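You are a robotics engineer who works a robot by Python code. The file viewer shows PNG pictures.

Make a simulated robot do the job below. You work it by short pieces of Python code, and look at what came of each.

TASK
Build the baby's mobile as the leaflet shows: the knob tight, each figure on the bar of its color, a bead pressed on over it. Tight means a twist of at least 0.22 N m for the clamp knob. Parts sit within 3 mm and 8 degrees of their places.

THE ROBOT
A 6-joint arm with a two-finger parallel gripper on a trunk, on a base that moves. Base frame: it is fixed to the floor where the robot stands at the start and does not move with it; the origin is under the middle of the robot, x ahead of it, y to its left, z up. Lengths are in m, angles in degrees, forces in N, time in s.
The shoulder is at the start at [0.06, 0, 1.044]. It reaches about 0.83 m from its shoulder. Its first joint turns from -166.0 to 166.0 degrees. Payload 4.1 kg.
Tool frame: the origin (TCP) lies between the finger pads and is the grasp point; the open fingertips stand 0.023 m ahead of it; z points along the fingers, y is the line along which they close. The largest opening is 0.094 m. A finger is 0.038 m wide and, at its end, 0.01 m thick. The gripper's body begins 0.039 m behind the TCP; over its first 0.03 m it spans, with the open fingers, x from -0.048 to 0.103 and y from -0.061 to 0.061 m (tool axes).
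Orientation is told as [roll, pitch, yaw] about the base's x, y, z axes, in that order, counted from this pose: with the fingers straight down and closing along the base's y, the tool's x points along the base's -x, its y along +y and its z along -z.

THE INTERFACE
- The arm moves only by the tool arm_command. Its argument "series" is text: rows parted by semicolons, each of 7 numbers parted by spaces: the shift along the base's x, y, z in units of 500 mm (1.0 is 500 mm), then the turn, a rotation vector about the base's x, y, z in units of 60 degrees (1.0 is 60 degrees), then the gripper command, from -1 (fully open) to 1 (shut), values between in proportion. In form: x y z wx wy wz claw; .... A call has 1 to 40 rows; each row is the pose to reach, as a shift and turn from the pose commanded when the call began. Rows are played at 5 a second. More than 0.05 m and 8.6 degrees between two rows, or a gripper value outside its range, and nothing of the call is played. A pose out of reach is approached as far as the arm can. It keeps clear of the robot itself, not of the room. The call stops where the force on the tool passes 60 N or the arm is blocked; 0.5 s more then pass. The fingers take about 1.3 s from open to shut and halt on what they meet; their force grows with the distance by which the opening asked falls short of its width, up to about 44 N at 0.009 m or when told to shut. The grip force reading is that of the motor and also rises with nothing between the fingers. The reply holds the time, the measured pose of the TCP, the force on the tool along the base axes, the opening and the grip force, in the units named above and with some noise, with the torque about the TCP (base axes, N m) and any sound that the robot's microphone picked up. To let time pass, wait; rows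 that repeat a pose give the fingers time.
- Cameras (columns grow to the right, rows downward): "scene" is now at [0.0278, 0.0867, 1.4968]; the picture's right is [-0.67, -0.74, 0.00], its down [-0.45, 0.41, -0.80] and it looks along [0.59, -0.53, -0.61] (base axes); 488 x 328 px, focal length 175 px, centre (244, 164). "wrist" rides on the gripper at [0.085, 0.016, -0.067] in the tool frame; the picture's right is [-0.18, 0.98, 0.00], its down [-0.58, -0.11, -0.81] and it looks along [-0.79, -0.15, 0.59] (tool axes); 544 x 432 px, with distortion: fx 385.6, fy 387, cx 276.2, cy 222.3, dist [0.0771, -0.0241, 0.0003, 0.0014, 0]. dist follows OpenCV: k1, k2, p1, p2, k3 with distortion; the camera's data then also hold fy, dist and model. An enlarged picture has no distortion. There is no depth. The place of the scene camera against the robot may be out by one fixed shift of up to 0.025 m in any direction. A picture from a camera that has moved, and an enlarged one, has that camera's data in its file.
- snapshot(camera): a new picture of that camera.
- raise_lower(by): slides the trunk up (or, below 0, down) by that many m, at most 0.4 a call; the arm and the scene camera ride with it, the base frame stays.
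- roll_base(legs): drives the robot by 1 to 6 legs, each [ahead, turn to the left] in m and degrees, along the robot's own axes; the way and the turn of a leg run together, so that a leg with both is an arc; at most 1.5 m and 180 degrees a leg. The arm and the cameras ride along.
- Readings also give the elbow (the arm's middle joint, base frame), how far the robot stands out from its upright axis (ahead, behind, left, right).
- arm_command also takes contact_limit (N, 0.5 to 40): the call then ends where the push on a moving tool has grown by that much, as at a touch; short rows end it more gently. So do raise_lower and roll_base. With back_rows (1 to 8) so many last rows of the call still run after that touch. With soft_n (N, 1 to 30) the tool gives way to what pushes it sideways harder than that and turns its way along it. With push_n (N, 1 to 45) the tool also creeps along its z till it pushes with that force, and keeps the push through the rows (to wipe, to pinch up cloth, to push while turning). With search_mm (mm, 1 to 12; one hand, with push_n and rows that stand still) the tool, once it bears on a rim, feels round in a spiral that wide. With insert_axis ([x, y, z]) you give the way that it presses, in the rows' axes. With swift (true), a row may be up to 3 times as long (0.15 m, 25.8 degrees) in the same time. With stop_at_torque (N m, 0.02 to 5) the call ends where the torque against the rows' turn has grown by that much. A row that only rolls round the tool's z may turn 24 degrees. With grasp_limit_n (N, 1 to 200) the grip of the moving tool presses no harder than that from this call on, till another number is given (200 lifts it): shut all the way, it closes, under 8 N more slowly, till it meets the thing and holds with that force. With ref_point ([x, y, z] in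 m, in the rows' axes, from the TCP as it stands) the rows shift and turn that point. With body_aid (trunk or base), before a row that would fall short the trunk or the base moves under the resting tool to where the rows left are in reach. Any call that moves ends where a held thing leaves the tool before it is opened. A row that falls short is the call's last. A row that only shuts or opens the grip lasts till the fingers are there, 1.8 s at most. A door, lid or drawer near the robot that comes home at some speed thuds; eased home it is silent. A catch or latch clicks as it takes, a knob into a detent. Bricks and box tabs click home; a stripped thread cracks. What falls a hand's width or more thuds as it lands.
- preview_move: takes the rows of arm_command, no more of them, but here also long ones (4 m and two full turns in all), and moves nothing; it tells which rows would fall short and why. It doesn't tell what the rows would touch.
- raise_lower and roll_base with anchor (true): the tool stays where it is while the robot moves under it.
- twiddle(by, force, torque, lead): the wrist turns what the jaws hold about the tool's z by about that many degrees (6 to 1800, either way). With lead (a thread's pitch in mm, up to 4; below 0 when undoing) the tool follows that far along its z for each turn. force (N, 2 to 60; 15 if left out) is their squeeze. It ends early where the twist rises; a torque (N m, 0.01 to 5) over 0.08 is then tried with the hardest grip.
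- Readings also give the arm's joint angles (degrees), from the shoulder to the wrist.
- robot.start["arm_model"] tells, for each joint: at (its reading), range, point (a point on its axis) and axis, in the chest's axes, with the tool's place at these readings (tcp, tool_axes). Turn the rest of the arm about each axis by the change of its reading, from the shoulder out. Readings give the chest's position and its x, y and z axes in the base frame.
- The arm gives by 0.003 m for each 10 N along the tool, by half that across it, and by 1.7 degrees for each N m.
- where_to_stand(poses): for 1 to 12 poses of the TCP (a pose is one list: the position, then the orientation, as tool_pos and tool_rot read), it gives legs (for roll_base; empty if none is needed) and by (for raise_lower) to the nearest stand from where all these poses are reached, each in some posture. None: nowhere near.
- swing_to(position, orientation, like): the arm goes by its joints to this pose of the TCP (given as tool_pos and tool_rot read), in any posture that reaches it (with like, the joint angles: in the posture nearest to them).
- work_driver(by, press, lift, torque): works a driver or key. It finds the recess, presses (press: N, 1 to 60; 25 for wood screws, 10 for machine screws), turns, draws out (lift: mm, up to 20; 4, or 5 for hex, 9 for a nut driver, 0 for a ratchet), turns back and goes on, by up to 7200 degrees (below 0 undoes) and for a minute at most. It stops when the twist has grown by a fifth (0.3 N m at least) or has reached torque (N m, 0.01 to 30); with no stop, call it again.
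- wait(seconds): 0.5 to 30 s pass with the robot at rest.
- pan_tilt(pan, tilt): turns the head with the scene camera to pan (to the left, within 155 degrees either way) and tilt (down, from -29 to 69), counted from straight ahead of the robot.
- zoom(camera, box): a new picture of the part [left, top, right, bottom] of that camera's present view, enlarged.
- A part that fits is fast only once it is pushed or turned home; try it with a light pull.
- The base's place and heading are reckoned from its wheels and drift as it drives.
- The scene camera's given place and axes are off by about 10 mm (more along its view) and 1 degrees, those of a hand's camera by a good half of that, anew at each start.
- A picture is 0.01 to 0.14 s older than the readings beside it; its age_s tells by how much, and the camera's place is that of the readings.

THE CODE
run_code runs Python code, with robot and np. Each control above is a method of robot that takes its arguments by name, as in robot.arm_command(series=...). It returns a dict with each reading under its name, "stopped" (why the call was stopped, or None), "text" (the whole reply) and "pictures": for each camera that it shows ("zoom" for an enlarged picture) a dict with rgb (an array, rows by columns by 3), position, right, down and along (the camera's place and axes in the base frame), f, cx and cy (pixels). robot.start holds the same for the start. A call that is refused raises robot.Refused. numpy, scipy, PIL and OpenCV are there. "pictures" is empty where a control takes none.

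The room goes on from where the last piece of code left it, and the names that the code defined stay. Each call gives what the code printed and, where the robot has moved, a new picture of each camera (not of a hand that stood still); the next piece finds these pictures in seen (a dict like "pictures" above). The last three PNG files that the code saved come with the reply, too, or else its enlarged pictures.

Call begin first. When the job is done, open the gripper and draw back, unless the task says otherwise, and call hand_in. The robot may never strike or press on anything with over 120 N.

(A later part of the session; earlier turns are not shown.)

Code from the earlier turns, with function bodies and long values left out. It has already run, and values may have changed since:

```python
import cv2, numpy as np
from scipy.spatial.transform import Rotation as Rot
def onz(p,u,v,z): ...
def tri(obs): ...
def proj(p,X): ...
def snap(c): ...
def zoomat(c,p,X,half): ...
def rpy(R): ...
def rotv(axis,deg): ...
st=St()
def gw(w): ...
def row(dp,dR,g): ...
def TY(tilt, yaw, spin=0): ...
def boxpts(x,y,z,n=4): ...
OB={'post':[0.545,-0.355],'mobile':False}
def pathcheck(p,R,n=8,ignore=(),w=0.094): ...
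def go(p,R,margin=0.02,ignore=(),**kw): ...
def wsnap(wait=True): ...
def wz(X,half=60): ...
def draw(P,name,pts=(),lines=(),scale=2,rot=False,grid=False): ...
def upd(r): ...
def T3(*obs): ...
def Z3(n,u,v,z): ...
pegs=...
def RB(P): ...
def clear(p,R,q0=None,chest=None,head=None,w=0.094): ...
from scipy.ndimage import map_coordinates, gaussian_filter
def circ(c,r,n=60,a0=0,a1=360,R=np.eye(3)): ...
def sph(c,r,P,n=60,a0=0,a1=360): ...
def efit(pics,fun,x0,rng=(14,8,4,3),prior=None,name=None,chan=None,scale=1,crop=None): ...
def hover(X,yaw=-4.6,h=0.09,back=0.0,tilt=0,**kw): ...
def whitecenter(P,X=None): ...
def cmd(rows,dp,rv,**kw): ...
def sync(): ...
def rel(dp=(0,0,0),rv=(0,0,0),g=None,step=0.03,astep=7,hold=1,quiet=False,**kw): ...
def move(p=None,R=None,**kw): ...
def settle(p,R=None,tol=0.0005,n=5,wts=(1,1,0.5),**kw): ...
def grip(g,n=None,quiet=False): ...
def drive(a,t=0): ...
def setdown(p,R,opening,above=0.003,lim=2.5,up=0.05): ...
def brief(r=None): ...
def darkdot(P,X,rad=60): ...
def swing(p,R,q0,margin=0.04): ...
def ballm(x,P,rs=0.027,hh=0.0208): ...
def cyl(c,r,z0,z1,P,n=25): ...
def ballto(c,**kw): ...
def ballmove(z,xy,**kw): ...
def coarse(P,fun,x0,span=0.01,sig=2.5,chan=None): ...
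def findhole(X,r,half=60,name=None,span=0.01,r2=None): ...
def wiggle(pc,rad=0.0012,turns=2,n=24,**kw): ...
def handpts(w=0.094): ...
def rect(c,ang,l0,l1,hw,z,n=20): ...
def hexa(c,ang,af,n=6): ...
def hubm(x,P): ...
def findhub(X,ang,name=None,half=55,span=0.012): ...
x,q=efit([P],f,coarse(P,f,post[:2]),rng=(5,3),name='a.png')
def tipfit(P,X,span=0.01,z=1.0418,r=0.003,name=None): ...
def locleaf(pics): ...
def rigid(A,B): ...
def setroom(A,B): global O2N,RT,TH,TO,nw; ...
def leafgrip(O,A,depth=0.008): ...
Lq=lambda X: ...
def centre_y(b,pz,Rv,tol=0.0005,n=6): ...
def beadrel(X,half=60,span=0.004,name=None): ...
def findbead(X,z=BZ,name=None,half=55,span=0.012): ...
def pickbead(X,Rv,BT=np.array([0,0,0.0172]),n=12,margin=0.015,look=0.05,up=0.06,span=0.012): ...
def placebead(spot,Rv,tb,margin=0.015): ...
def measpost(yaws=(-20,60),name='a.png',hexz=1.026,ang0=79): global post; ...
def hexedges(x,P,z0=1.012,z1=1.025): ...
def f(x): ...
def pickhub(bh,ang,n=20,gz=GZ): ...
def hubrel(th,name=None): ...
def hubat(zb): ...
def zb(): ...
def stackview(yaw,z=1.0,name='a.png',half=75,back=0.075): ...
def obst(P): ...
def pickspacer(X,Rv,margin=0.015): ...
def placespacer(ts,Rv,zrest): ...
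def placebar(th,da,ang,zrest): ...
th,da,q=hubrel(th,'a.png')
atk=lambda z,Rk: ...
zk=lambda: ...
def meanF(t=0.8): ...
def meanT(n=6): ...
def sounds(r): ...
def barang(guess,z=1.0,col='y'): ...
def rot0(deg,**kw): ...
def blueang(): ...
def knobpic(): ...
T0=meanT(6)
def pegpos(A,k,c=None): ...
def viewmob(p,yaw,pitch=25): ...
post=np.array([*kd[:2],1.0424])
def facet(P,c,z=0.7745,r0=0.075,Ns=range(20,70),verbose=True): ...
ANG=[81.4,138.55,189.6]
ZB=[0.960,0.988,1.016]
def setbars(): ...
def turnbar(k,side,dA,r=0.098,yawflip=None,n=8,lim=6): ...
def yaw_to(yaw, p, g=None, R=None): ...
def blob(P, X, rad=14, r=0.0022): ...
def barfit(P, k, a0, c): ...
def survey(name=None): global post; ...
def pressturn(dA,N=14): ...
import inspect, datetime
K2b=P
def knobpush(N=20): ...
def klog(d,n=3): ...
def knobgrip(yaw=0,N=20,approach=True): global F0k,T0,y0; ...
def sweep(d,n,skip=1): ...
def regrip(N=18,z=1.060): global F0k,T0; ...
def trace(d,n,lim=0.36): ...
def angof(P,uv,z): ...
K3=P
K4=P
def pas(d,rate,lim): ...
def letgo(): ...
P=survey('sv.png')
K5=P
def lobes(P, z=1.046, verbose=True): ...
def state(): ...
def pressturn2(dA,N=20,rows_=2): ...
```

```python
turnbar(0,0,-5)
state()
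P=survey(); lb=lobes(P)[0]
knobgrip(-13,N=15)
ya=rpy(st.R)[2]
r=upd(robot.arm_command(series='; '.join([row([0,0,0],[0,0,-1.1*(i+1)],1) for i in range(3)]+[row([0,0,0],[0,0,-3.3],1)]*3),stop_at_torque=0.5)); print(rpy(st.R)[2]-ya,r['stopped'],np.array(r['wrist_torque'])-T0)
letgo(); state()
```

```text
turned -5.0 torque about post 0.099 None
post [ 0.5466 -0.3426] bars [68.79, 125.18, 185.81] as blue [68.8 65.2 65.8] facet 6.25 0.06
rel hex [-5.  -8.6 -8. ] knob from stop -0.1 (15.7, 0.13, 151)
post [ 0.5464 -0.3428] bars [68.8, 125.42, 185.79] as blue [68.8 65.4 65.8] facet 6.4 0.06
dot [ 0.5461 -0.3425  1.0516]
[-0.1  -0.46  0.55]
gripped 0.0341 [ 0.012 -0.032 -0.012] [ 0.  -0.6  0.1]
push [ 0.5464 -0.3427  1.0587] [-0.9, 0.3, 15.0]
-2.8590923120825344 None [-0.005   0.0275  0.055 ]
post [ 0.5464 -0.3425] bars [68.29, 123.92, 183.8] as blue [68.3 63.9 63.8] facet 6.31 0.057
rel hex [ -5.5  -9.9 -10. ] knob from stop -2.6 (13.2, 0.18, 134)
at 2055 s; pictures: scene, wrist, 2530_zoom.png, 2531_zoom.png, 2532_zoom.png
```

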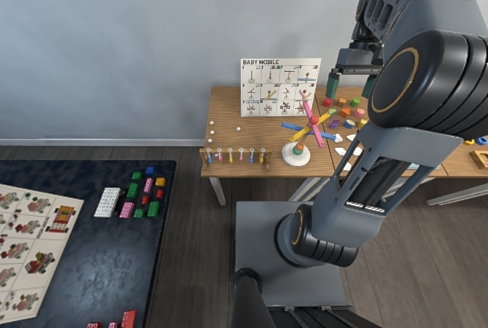

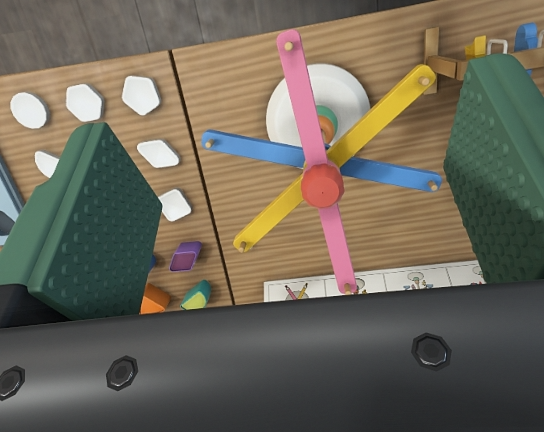

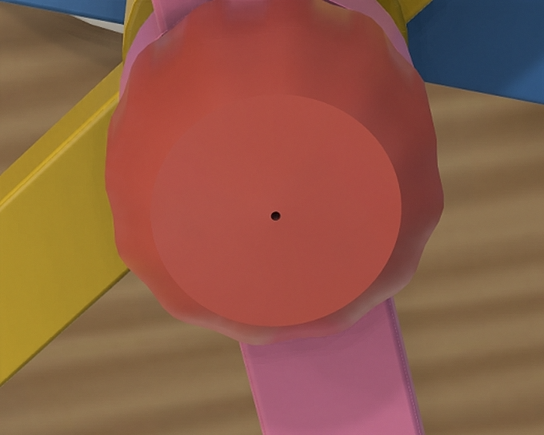

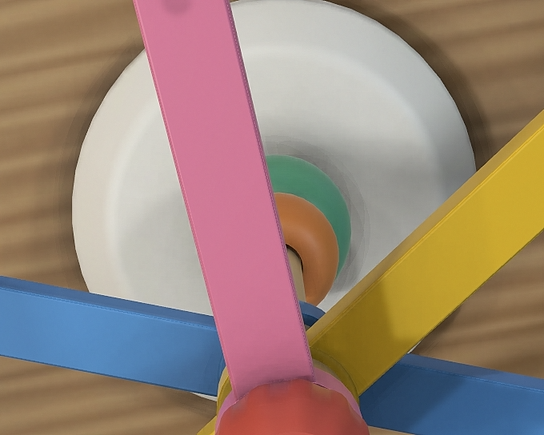

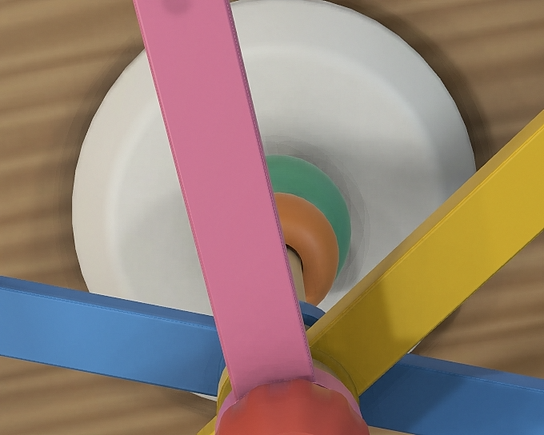

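```python
FA=-1.2
def state():
    global FA
    P=survey(); fa=facet(wz([*post[:2],0.775],70),post[:2],Ns=[48],verbose=False)[2]; lb=lobes(P)
    FA=FA+((fa-FA+3.75)%7.5-3.75); hexa=67.5+FA
    print('FA',round(FA,2),'rel hex',np.round([ANG[0]-hexa,ANG[1]-60-hexa,ANG[2]-120-hexa],1),'knob from stop',round((lb[0]-FA-9.5+10)%30-10,1),lb)
print(pegs)
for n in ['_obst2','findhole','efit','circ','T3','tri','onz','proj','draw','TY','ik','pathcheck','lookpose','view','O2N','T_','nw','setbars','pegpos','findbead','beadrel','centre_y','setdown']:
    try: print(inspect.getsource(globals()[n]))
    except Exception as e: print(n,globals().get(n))
```

```text
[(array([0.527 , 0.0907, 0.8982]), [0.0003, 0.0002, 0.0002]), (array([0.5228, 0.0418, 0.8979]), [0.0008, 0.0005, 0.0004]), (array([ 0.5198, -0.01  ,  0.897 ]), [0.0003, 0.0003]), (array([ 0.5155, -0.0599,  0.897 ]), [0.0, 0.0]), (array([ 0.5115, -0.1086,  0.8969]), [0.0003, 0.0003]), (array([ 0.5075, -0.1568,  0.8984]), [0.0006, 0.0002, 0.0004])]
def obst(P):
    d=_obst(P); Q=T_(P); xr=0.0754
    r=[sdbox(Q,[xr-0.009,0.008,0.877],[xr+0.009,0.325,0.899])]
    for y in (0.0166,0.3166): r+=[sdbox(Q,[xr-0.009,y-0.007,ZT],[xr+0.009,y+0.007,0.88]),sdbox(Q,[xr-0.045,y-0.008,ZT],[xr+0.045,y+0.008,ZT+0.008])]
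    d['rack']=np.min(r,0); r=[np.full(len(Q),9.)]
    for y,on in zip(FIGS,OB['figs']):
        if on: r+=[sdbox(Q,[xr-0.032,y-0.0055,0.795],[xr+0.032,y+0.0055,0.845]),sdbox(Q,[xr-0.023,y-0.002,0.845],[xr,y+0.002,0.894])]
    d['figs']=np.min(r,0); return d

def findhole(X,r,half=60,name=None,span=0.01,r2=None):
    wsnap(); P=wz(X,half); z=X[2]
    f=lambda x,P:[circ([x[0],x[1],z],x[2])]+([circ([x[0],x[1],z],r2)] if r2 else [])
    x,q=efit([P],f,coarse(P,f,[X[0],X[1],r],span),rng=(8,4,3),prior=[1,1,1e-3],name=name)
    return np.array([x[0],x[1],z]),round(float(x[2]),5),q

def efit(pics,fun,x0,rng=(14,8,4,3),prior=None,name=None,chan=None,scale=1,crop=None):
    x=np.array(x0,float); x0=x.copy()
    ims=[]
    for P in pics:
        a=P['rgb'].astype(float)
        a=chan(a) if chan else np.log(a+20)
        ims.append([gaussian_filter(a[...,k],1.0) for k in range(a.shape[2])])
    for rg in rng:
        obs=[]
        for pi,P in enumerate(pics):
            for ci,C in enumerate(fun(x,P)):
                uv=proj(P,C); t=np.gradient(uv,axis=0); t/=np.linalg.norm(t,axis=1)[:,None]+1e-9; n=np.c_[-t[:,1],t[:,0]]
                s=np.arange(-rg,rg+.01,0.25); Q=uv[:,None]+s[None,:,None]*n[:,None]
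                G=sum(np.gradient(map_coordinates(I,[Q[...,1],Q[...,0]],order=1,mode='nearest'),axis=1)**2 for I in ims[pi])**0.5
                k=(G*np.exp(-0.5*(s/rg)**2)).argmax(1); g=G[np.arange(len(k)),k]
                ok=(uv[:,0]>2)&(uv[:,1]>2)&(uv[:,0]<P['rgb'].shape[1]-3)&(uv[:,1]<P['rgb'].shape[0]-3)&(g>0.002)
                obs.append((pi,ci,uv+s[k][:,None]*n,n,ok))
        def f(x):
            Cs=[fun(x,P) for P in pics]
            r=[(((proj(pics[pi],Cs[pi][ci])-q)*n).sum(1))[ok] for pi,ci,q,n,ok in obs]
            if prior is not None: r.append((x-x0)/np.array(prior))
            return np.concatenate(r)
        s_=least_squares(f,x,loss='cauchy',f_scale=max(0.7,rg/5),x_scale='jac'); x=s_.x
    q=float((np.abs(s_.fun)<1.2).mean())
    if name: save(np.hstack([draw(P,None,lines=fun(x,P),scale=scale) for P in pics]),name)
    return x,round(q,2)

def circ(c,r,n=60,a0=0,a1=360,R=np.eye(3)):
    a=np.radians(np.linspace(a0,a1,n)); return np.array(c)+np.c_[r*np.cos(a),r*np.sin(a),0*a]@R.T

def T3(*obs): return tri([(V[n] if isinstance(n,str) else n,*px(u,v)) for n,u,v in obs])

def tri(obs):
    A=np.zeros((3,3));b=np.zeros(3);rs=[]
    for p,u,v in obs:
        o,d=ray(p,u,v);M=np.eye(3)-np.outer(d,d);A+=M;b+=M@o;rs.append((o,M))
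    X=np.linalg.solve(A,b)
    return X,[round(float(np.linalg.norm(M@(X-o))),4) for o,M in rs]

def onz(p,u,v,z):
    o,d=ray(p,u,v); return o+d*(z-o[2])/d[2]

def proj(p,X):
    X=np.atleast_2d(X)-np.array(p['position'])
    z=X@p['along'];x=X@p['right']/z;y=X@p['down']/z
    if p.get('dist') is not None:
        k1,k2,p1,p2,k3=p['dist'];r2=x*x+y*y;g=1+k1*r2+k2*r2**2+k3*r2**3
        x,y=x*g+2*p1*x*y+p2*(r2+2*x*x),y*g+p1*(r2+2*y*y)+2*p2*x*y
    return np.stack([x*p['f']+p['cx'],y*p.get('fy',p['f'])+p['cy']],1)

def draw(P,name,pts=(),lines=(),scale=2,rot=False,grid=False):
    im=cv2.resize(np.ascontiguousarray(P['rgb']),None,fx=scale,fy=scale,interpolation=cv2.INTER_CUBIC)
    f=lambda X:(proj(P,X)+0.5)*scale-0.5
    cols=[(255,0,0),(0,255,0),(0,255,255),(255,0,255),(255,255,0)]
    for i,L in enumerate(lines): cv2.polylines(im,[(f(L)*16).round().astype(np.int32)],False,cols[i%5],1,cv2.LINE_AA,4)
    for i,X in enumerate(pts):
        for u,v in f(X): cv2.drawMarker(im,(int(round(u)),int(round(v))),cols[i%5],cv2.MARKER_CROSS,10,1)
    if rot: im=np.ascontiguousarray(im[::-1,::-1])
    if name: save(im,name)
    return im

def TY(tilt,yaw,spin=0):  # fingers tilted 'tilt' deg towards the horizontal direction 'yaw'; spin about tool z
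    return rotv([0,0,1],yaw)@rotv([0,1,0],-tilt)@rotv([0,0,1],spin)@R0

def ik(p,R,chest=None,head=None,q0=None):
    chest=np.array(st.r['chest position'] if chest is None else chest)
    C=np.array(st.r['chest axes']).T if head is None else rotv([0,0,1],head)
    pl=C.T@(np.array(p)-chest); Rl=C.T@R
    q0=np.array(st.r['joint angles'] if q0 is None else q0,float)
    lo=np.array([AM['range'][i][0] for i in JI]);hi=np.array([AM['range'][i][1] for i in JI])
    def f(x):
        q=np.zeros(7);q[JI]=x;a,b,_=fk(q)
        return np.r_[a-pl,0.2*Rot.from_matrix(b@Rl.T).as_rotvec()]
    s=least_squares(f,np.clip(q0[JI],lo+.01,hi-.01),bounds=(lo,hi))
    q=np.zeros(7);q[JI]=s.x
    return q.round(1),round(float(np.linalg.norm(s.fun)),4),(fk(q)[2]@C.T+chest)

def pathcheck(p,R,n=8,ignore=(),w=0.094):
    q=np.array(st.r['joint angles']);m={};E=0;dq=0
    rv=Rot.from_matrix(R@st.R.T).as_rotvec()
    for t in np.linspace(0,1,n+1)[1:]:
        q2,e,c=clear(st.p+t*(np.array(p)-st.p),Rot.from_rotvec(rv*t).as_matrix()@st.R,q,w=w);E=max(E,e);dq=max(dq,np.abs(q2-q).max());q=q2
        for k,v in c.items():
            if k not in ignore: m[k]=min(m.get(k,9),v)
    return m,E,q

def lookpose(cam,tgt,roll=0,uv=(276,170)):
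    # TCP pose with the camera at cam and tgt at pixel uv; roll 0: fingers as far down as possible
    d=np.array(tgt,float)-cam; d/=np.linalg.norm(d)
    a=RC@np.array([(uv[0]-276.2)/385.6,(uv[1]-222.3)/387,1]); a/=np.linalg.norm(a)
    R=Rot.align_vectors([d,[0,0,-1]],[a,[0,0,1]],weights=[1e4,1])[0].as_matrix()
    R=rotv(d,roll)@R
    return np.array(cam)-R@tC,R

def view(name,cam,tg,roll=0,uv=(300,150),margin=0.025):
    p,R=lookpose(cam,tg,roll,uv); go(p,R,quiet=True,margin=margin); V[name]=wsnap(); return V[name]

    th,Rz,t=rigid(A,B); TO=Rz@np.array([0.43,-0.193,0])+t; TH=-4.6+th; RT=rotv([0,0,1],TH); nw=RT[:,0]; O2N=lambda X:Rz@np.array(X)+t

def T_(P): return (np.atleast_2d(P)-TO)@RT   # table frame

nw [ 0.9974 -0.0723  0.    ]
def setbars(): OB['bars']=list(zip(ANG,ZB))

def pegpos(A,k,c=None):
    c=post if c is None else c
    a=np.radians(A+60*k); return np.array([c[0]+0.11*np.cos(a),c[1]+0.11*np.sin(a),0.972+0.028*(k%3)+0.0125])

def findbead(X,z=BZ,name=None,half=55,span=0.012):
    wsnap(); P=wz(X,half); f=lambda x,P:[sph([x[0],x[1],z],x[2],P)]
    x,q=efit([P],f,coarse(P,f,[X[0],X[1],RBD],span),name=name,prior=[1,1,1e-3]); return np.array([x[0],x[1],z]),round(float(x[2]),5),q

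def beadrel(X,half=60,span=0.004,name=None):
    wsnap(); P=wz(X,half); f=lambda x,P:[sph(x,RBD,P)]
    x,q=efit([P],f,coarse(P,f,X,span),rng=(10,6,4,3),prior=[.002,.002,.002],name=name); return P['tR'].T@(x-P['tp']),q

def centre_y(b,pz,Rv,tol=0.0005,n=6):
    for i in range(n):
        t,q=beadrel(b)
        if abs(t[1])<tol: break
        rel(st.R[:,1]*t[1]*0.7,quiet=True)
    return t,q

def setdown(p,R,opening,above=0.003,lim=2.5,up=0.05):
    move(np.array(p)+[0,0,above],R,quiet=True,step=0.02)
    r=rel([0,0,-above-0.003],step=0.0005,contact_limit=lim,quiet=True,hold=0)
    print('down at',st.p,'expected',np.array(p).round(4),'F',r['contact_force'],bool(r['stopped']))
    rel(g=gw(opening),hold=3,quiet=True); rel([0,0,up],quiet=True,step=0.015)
at 2055 s; pictures: none, as the robot has not moved
```

```python
PG=[np.array(p[0])+[-0.003,0.009,0] for p in pegs]
RY=175.9
go([0.47,-0.20,1.2],TY(0,0),quiet=True)
yaw_to(RY,[PG[4][0]-0.032,PG[4][1],1.05],g=gw(0.03))
go([PG[4][0]-0.032,PG[4][1],0.945],TY(0,RY))
W1=wsnap(); Z1=wz(PG[4]+[-0.008,0,-0.01],70); draw(Z1,'z1.png',pts=[PG[4]],scale=2)
```

```text
p [ 0.4757 -0.1008  0.943 ] rpy [0.1, 0.0, 175.7] F [0.3, -0.2, 0.6] T [-0.01, 0.0, -0.01] w 0.0297 g 0.2 J [-19.6, 31.5, 0.0, 122.4, 0.0, 26.3, -159.1]
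at 2064 s; pictures: scene, wrist, z1.png
```

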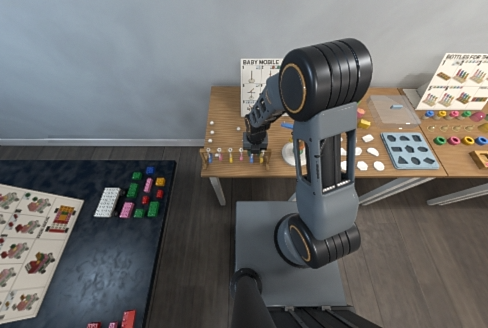

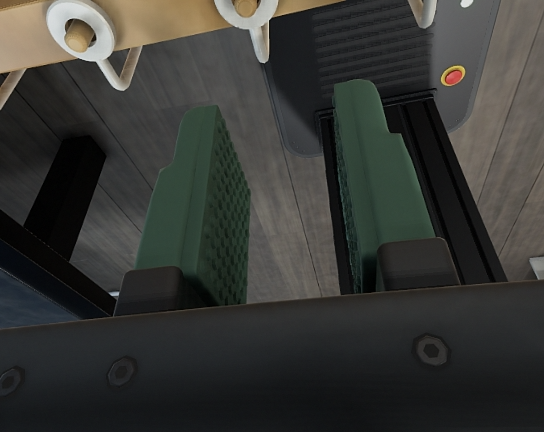

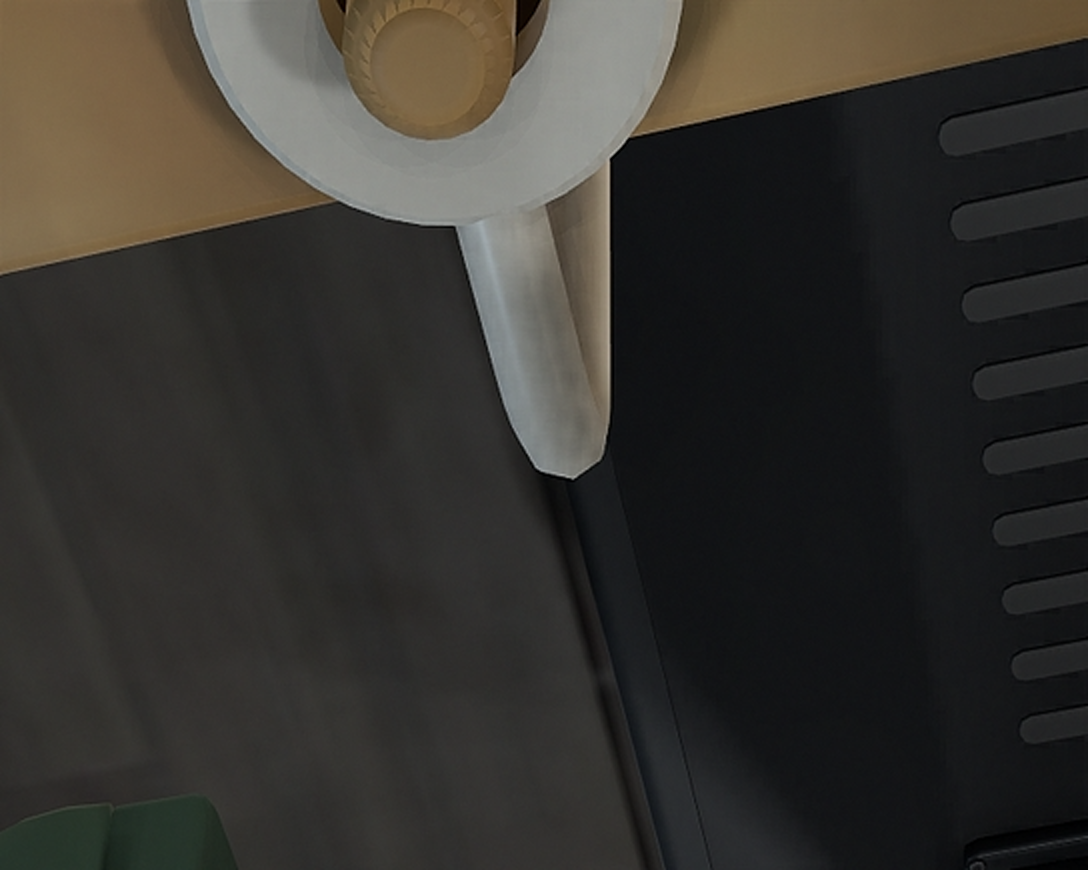

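```python
X=PG[4]
go([X[0]-0.008,X[1]+0.012,0.945],TY(0,RY),quiet=True); wsnap(); Za=wz(X+[-0.006,0,-0.008],70)
go([X[0]-0.008,X[1]-0.035,0.94],TY(0,RY),quiet=True); wsnap(); Zb=wz(X+[-0.006,0,-0.008],70)
f=lambda x,P:[circ(x[:3],x[3])]
x0=coarse(Za,lambda x,P:[circ([x[0],x[1],0.892],x[2])],[X[0],X[1],0.0095],0.008); print(x0)
x,q=efit([Za,Zb],f,[x0[0],x0[1],0.892,0.0095],rng=(24,14,8,4,3),name='fit.png'); print(x,q)
```

```text
Traceback (most recent call last):
  File "code158", line 4, in <module>
    go([X[0]-0.008,X[1]-0.035,0.94],TY(0,RY),quiet=True); wsnap(); Zb=wz(X+[-0.006,0,-0.008],70)
    ~~^^^^^^^^^^^^^^^^^^^^^^^^^^^^^^^^^^^^^^^^^^^^^^^^^^
  File "code23", line 45, in go
    if min(m.values())<margin or E>0.004: raise Exception('path: %s ik %s q %s'%(m,E,q))
                                          ^^^^^^^^^^^^^^^^^^^^^^^^^^^^^^^^^^^^^^^^^^^^^^
Exception: path: {'table': 0.157, 'wall': 0.51, 'board': 0.302, 'plate': 0.315, 'gusset': 0.302, 'post': 0.145, 'foot': 0.17, 'rack': 0.018, 'figs': 0.023, 'bars': 0.051} ik 0 q [ -13.8   33.7    0.   118.9    0.    27.4 -165.2]
at 2066 s; pictures: scene, wrist, 2545_zoom.png
```

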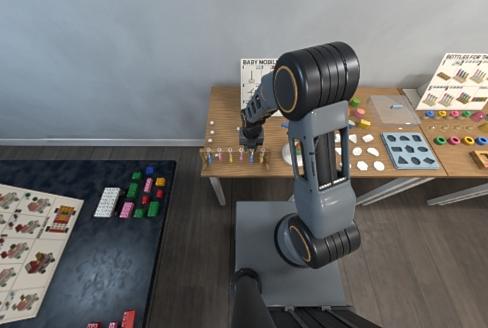

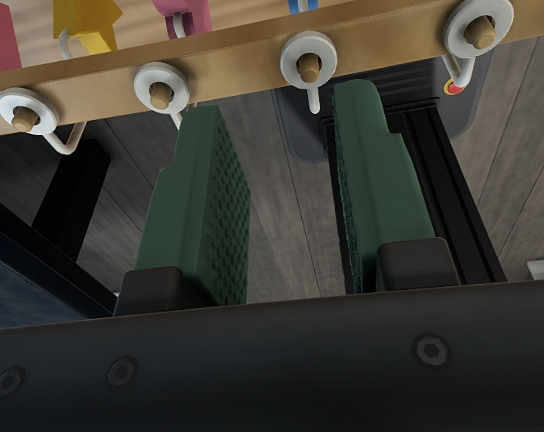

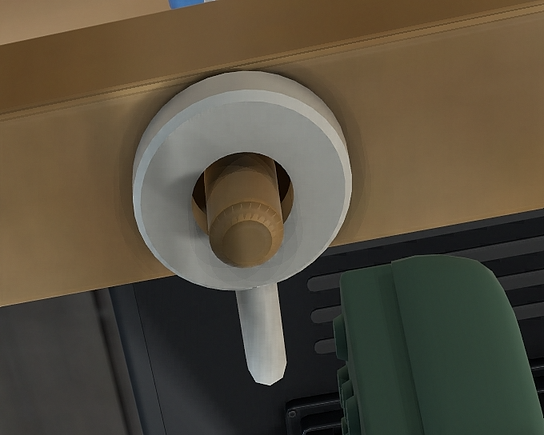

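```python
go([X[0]-0.008,X[1]-0.04,0.945],TY(0,RY),quiet=True,margin=0.012); wsnap(); Zb=wz(X+[-0.006,0,-0.008],70)
f=lambda x,P:[circ(x[:3],x[3])]
x0=coarse(Za,lambda x,P:[circ([x[0],x[1],0.89],x[2])],[X[0],X[1],0.0043],0.008); print(x0)
draw(Za,'za.png',scale=2); draw(Zb,'zb.png',scale=2)
```

```text
[ 0.5055 -0.0974  0.0043]
at 2067 s; pictures: scene, wrist, za.png, zb.png
```

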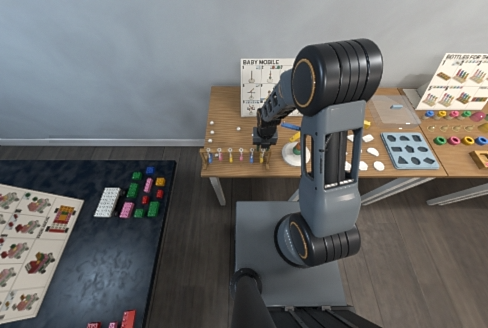

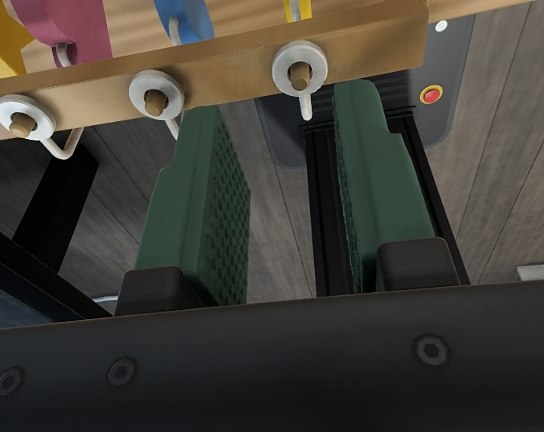

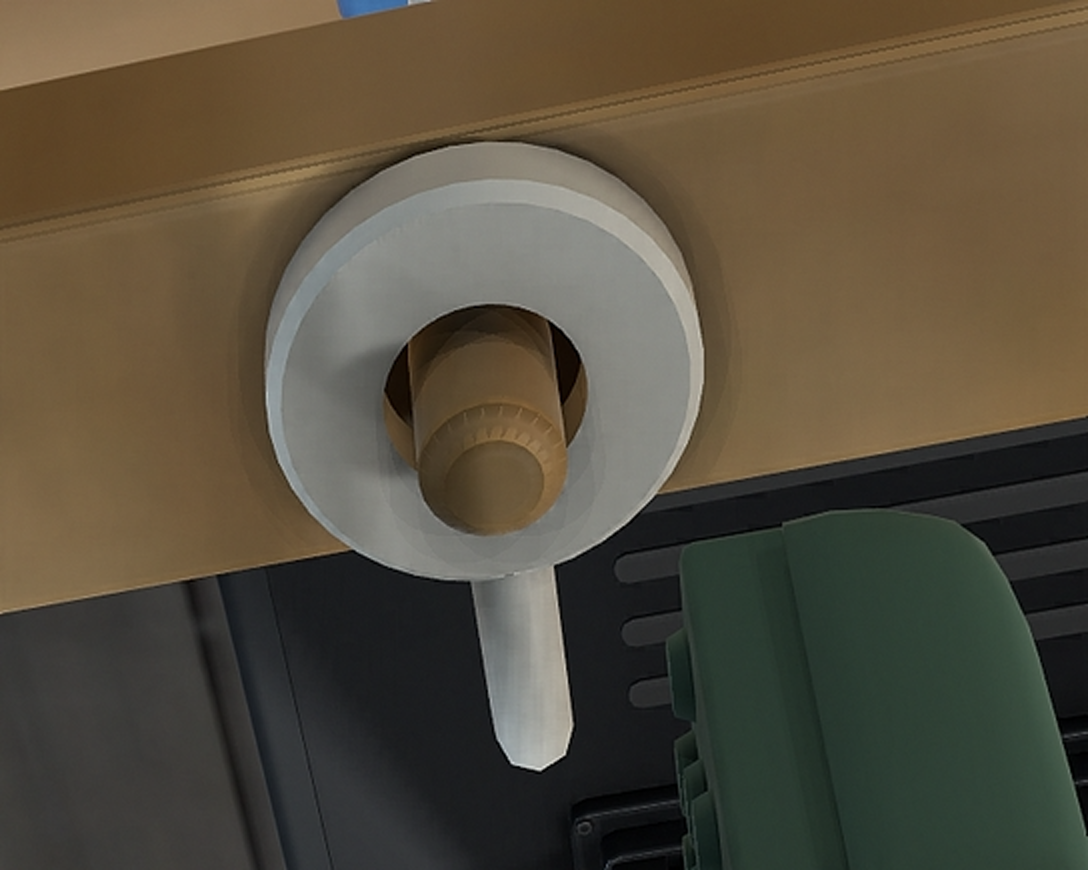

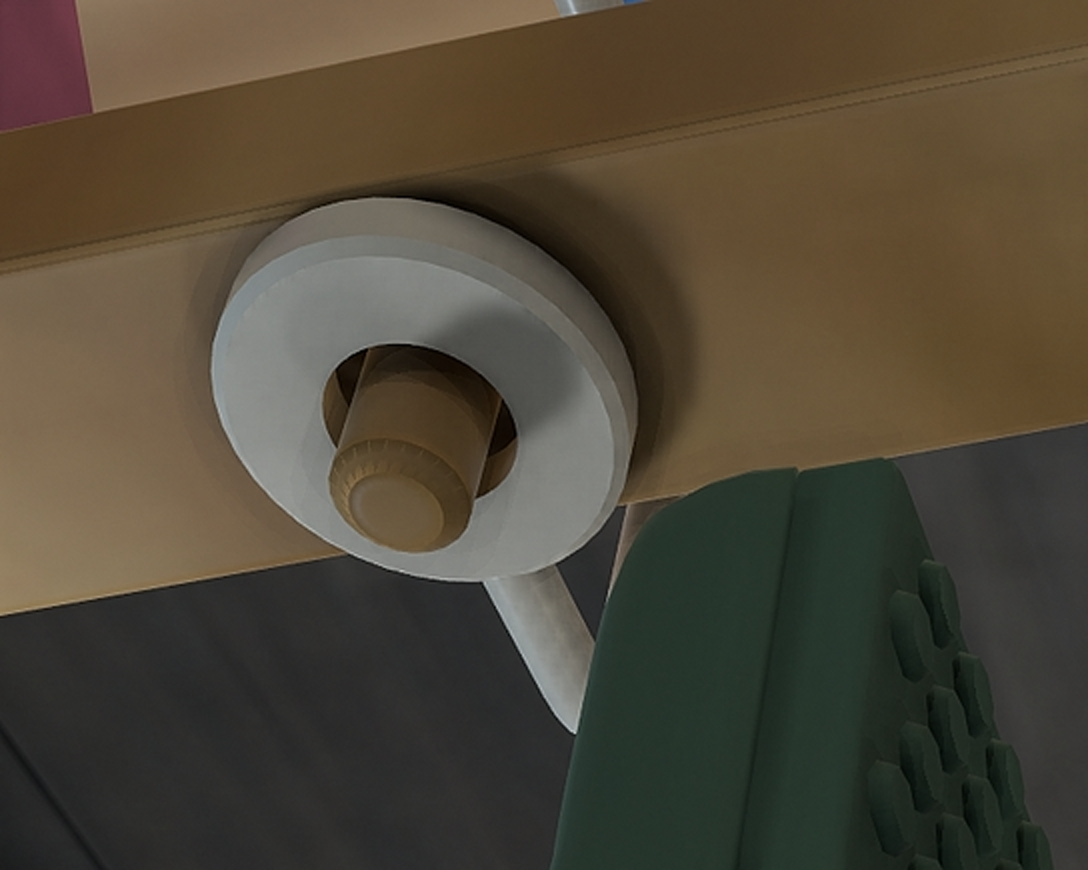

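```python
c,e=tri([(Za,243.3,195.8),(Zb,208.8,209.8)]); pt,e2=tri([(Za,246.8,243.3),(Zb,197.8,256.3)]); print(c,e,pt,e2)
def ringm(x,P,R=np.eye(3)):
    c=np.array(x[:3]); d=R.T@(np.array(P['position'])-c); a=np.degrees(np.arctan2(d[1],d[0]))
    return [circ(c,x[3],40,a+100,a+260,R),circ(c,x[4],30,a-85,a+85,R),circ(c-R[:,2]*x[6],x[5],30,a-50,a+50,R),circ(c,x[3],30,a-70,a+70,R)]
x,q=efit([Za,Zb],ringm,[*c,0.0083,0.0041,0.009,0.003],rng=(8,5,3,3),name='fit.png',scale=1); print(x.round(5),q)
RM=x[3:].copy(); ring0=x[:3].copy()
print('elbow',onz(Za,268,376,x[2]-0.0015)-ring0, 'wire w',np.linalg.norm(onz(Za,239,320,x[2]-0.0015)-onz(Za,281,316,x[2]-0.0015)),'peg d',np.linalg.norm(onz(Za,209,236,pt[2]-0.001)-onz(Za,283.5,234,pt[2]-0.001)))
```

```text
[ 0.5087 -0.0978  0.8953] [0.0002, 0.0002] [ 0.5082 -0.0976  0.9011] [0.0002, 0.0002]
[ 0.5086 -0.0976  0.8955  0.0085  0.0043  0.0094  0.0025] 0.64
elbow [-0.019   0.001  -0.0015] wire w 0.0037355407254434686 peg d 0.005970766541266004
at 2067 s; pictures: fit.png
```

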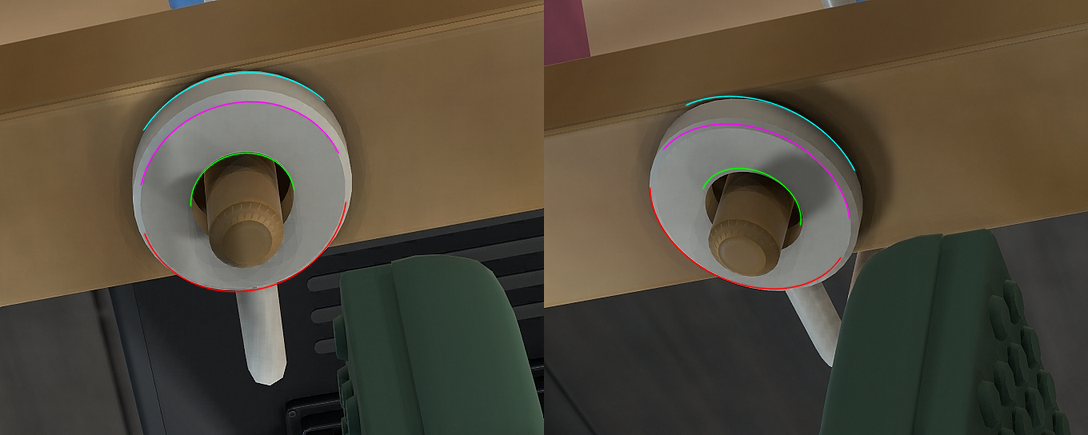

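```python
go([X[0]-0.008,X[1]+0.075,0.95],TY(0,RY),quiet=True,margin=0.012); wsnap(); Zc=wz(ring0,70)
go([X[0]+0.045,X[1]+0.01,0.98],TY(0,RY),quiet=True,margin=0.012); wsnap(); Zd=wz(ring0,70)
go([X[0]-0.012,X[1]+0.005,0.935],TY(0,RY),quiet=True,margin=0.01); wsnap(); Ze=wz(ring0,70)
pics=[Za,Zb,Zc,Ze]
cs=[]
for P in pics+[Zd]:
    f=lambda x,P:ringm([x[0],x[1],0.8945,*(RM*x[2])],P)
    xx,q=efit([P],f,coarse(P,f,[ring0[0],ring0[1],1.0],0.004),rng=(10,6,4,3),prior=[1,1,0.1]); print(xx.round(4),q); cs.append((P,*proj(P,[xx[0],xx[1],0.8945])[0]))
print(tri(cs[:4])); draw(Zc,'zc.png',scale=1); draw(Zd,'zd.png',scale=1); draw(Ze,'ze.png',scale=1)
```

```text
[ 0.508  -0.0976  1.0089] 0.77
[ 0.5077 -0.0972  1.0017] 0.74
[ 0.5075 -0.0983  1.0051] 0.91
[ 0.5079 -0.0976  1.0068] 0.81
[ 0.5075 -0.0974  1.0055] 0.87
(array([ 0.5084, -0.0977,  0.8956]), [0.0002, 0.0001, 0.0002, 0.0001])
at 2072 s; pictures: scene, wrist, zc.png, zd.png, ze.png
```

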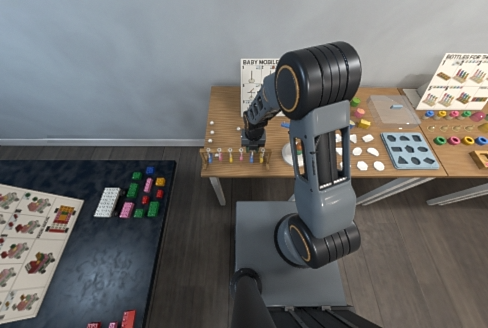

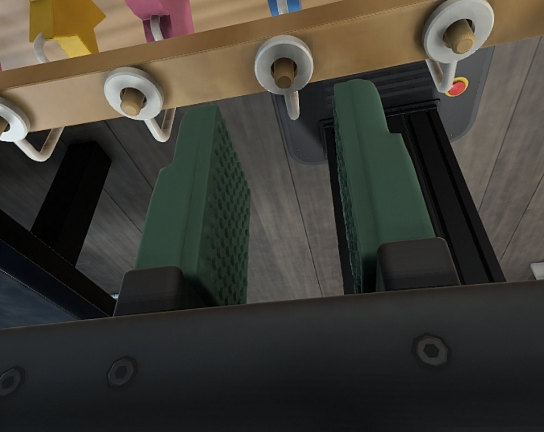

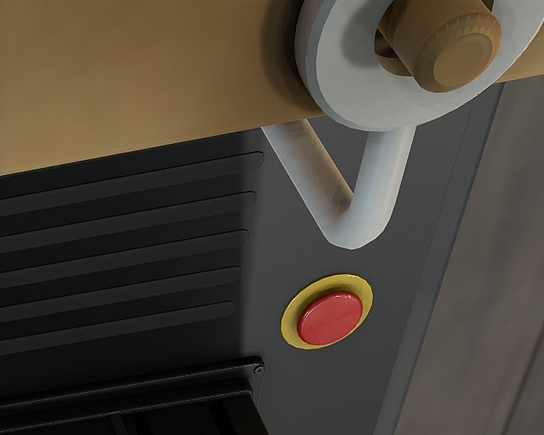

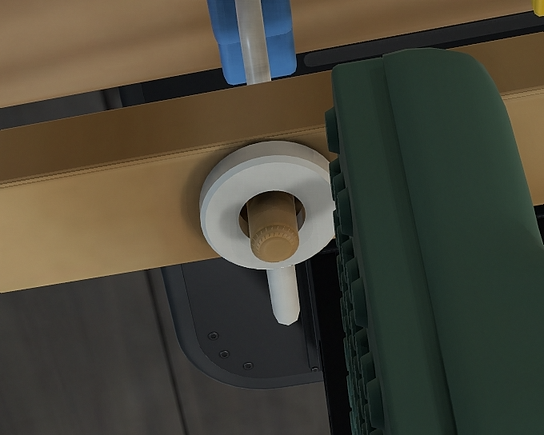

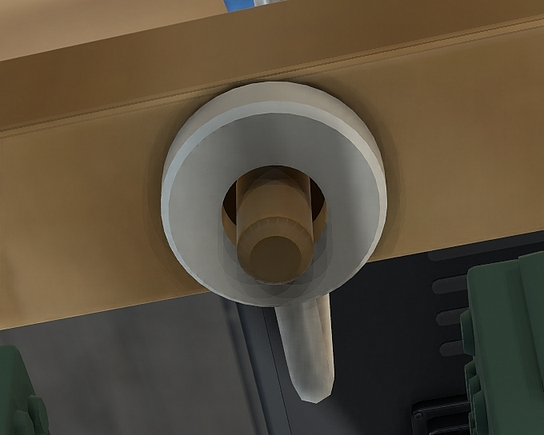

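```python
ZR=0.895
def findring(X,span=0.007,name=None,half=70,a0=RY):
    wsnap(); P=wz(np.array([X[0],X[1],X[2]])+0.004*rotv([0,0,1],a0)[:,0],half); z=X[2]
    f=lambda x,P:ringm([x[0],x[1],z,*(RM*x[2])],P)
    x,q=efit([P],f,coarse(P,f,[X[0],X[1],1.0],span),rng=(10,6,4,3),prior=[1,1,0.1]); c=np.array([x[0],x[1],z])
    def fw(a,P):
        Rz=rotv([0,0,1],a[0]); d=c-P['position']; n=np.cross(Rz[:,0],d); n/=np.linalg.norm(n); s=np.linspace(0.0115,0.0165,14)[:,None]
        return [c+[0,0,-0.0018]+s*Rz[:,0]+sg*n*0.00185 for sg in (1,-1)]
    best=None
    for a in a0+np.arange(-16,17,4.):
        aa,qq=efit([P],fw,[a],rng=(6,4,3))
        if best is None or qq>best[1]+0.01: best=(aa[0],qq)
    if name: draw(P,name,lines=f(x,P)+fw([best[0]],P),scale=1)
    return c,round(float(best[0]),1),(round(float(x[2]),3),q,best[1])
def ringrel(t0,name=None,half=75,span=0.003,free=True):
    # the ring's top centre and axis in the tool frame
    wsnap(); X=st.W['tp']+st.W['tR']@np.array(t0); P=wz(X,half); Rt=P['tR']@np.diag([-1,1,-1.])
    f0=lambda x,P:ringm([x[0],x[1],X[2],*(RM*x[2])],P,Rt)
    x0=coarse(P,f0,[X[0],X[1],1.0],span)
    f=lambda x,P:ringm([*x[:3],*RM],P,Rt@Rot.from_rotvec([x[3],x[4],0],degrees=True).as_matrix())
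    x,q=efit([P],f,[x0[0],x0[1],X[2],0,0],rng=(10,6,4,3),prior=[.01,.01,.003,8,8],name=name)
    return P['tR'].T@(x[:3]-P['tp']),x[3:].round(1),q
c,a,q=findring([*ring0[:2],ZR],name='fr.png'); print(c,a,q)
GO=0.0315; GZ=0.005
Rg=TY(0,a); pg=c+GO*rotv([0,0,1],a)[:,0]+[0,0,GZ]
go(pg+[0,0,0.035],Rg,quiet=True,margin=0.008,g=gw(0.018),hold=2); settle(pg+[0,0,0.03],Rg)
r=move(pg,Rg,step=0.003,contact_limit=3,quiet=True); print(r['stopped'],settle(pg,Rg))
print(ringrel([GO,0,GZ],name='rr.png'))
```

```text
[ 0.5082 -0.0977  0.895 ] 177.2 (1.001, 0.75, 0.79)
None [ 0.35 -0.25  0.29]
(array([ 0.0316, -0.0006,  0.0045]), array([-0.7,  0.7]), 0.73)
at 2079 s; pictures: scene, wrist, fr.png, rr.png
```

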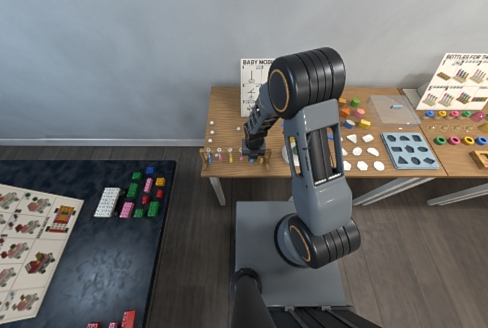

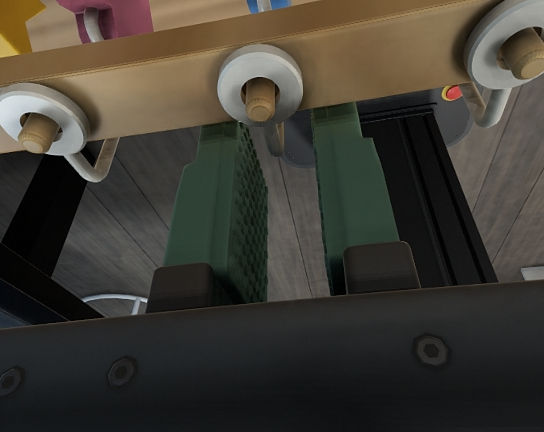

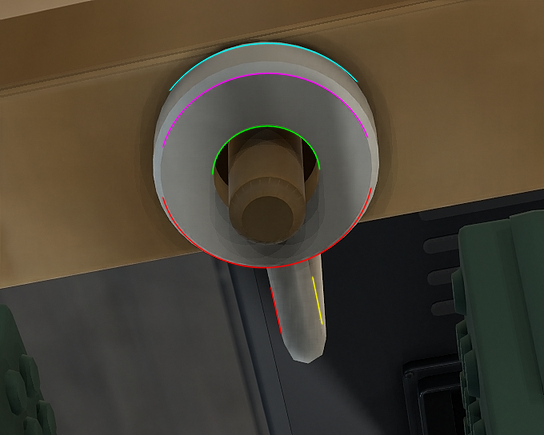

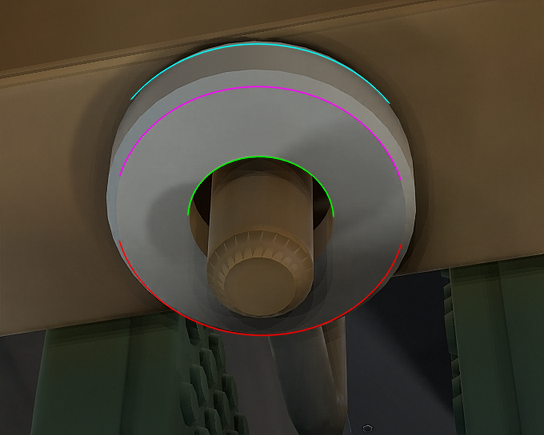

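```python
F0=meanF()
r=grip(1,15); print((meanF()-F0).round(1))
t1=ringrel([GO,0,GZ]); print(t1)
r=rel([0,0,0.015],step=0.0015,contact_limit=3); print((meanF()-F0).round(1))
t2=ringrel(t1[0],name='rr.png'); print(t2)
```

```text
p [ 0.4764 -0.0965  0.8999] rpy [0.0, 0.1, 176.9] F [-0.2, -0.2, -0.9] T [0.0, 0.02, 0.0] w 0.0036 g 15.0 J [-20.2, 38.8, 0.0, 120.6, 0.3, 20.5, -160.1] 
   >> mean force: [0.07, -0.16, 0.03]
[ 0.6 -0.2  0.3]
(array([ 0.0316, -0.    ,  0.0051]), array([-1. ,  0.6]), 0.79)
p [ 0.4772 -0.0974  0.9016] rpy [0.0, 0.1, 176.9] F [0.3, 0.5, -0.3] T [0.0, 0.03, 0.01] w 0.0036 g 14.9 J [-20.0, 38.6, 0.0, 120.6, 0.3, 20.8, -160.3] STOP stopped in row 3: the force on the tool changed by as much as was asked; the commanded pos
[ 0.6  0.1 -0.1]
(array([ 0.0317, -0.    ,  0.005 ]), array([-1. ,  0.8]), 0.81)
at 2085 s; pictures: scene, wrist, rr.png
```

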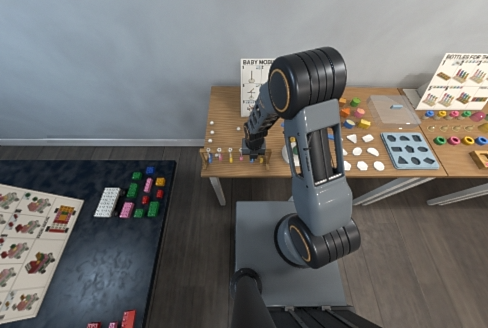

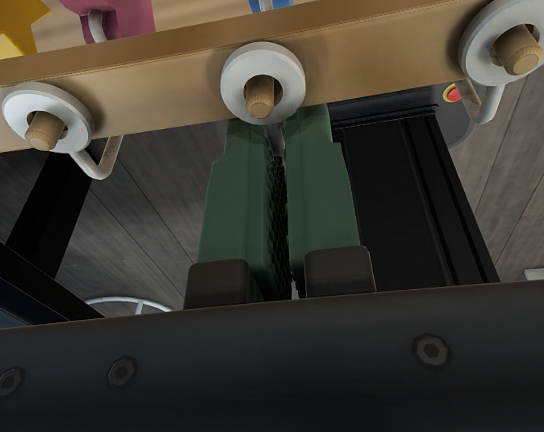

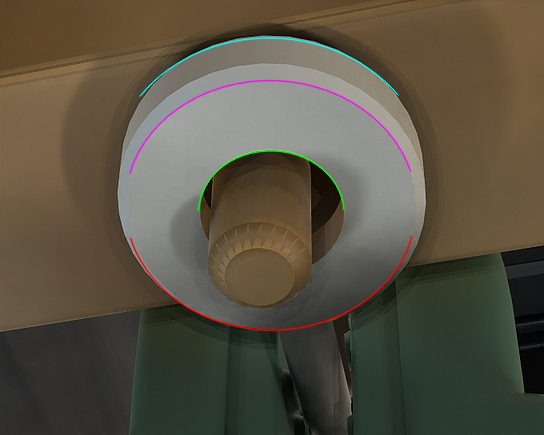

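```python
def liftoff(pg,h=0.0145,lim=4):
    for i in range(8):
        tgt=np.array([pg[0],pg[1],pg[2]+h])
        r=move(tgt,None,step=0.0025,contact_limit=lim,quiet=True)
        if not r['stopped']: return True
    return False
ok=liftoff(pg); print(ok,st.p,(meanF()-F0).round(1))
t2=ringrel(t1[0],name='rr.png'); print(t2)
if ok:
    u=rotv([0,0,1],a)[:,0]; r=rel(u*0.056,step=0.004,contact_limit=3)
    assert not r['stopped']; OB['figs'][4]=False
    rel([0,0,0.06],step=0.01,contact_limit=4); rel([0,0,0.12],step=0.025)
    t3=ringrel(t1[0],name='rr2.png'); print(t3)
    S=snap('scene'); Zs=zoomat('scene',S,st.p+[0.02,0,-0.05],40); draw(Zs,'s.png',scale=1)
```

```text
True [ 0.4767 -0.0958  0.9136] [ 0.6  0.1 -0.2]
(array([ 0.0317, -0.    ,  0.005 ]), array([-0.9,  0.7]), 0.8)
p [ 0.4208 -0.0934  0.9153] rpy [0.0, 0.1, 176.9] F [0.3, -0.1, -1.1] T [0.01, 0.03, 0.02] w 0.0036 g 14.2 J [-23.7, 31.8, 0.0, 131.9, 0.4, 16.3, -156.6] 
p [ 0.4205 -0.0932  0.9744] rpy [0.0, 0.1, 176.9] F [-0.5, 0.2, -0.6] T [-0.02, -0.01, -0.03] w 0.0036 g 14.3 J [-23.7, 20.7, 0.0, 133.3, 0.3, 26.0, -156.5] 
p [ 0.423  -0.0946  1.0937] rpy [0.0, 0.1, 176.9] F [-0.1, -0.2, 0.4] T [0.01, -0.01, -0.02] w 0.0036 g 15.0 J [-23.2, 2.8, 0.0, 129.2, 0.2, 48.0, -156.9] 
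(array([ 0.0315, -0.    ,  0.0052]), array([-0.5,  0.1]), 0.72)
at 2097 s; pictures: scene, wrist, rr.png, rr2.png, s.png
```

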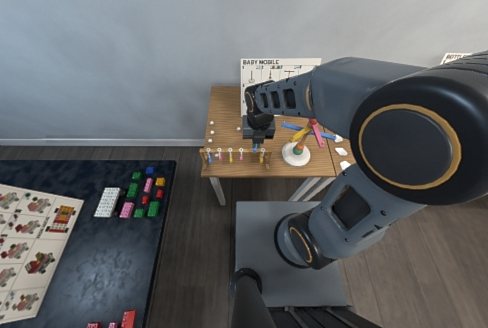

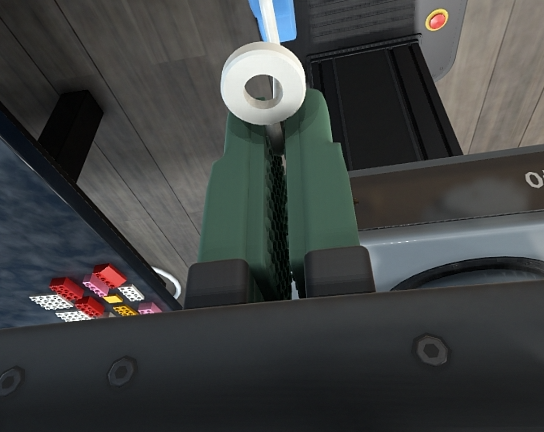

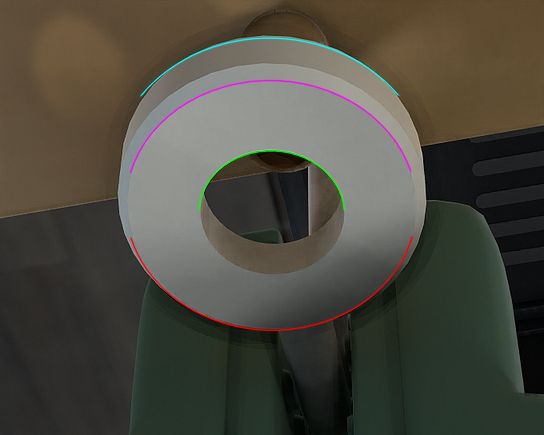

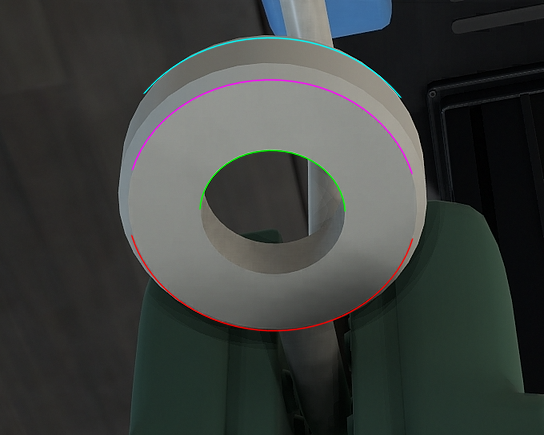

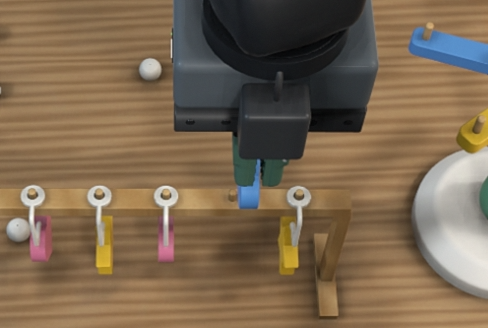

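```python
_handpts=handpts; HELD=[True]
def handpts(w=0.094):
    H=_handpts(w)
    if HELD[0]: H=np.vstack([H,boxpts((0.0,0.064),(-0.006,0.006),(0.048,0.105),6),boxpts((0.011,0.034),(-0.002,0.002),(0.042,0.048),3),boxpts((0.022,0.041),(-0.009,0.009),(0.005,0.009),3)])
    return H
TR=np.array([0.0316,0,0.005])
def pegof(k,side):
    A=(ANG[k]+180*side+180)%360-180; u=rotv([0,0,1],A)[:,0]; return A,u,np.array([*post[:2],ZB[k]+0.0245])+0.11*u
def approach(k,side,lat=0.018):
    A,u,pk=pegof(k,side); Rg=TY(0,A); v=Rg[:,1]; ring=pk+[0,0,0.0075]+lat*v; p=ring-Rg@TR; po=p+0.056*u
    if st.p[2]<1.165: go([*st.c[:2],1.17],st.cR,quiet=True,margin=0.005)
    yaw_to(A,[*po[:2],1.17])
    go(po+[0,0,0.02],Rg,quiet=True,margin=0.008,step=0.02); go(po,Rg,quiet=True,margin=0.006,step=0.01)
    print(pathcheck(p,Rg,w=0.004)[0]['bars'])
    r=move(p,Rg,step=0.004,contact_limit=3,quiet=True); assert not r['stopped']; settle(p,Rg)
    return A,u,pk,Rg
A,u,pk,Rg=approach(0,0)
wsnap(); Zp=wz(pk,70); draw(Zp,'p.png',pts=[pk],scale=2)
```

```text
0.004
at 2111 s; pictures: scene, wrist, p.png
```

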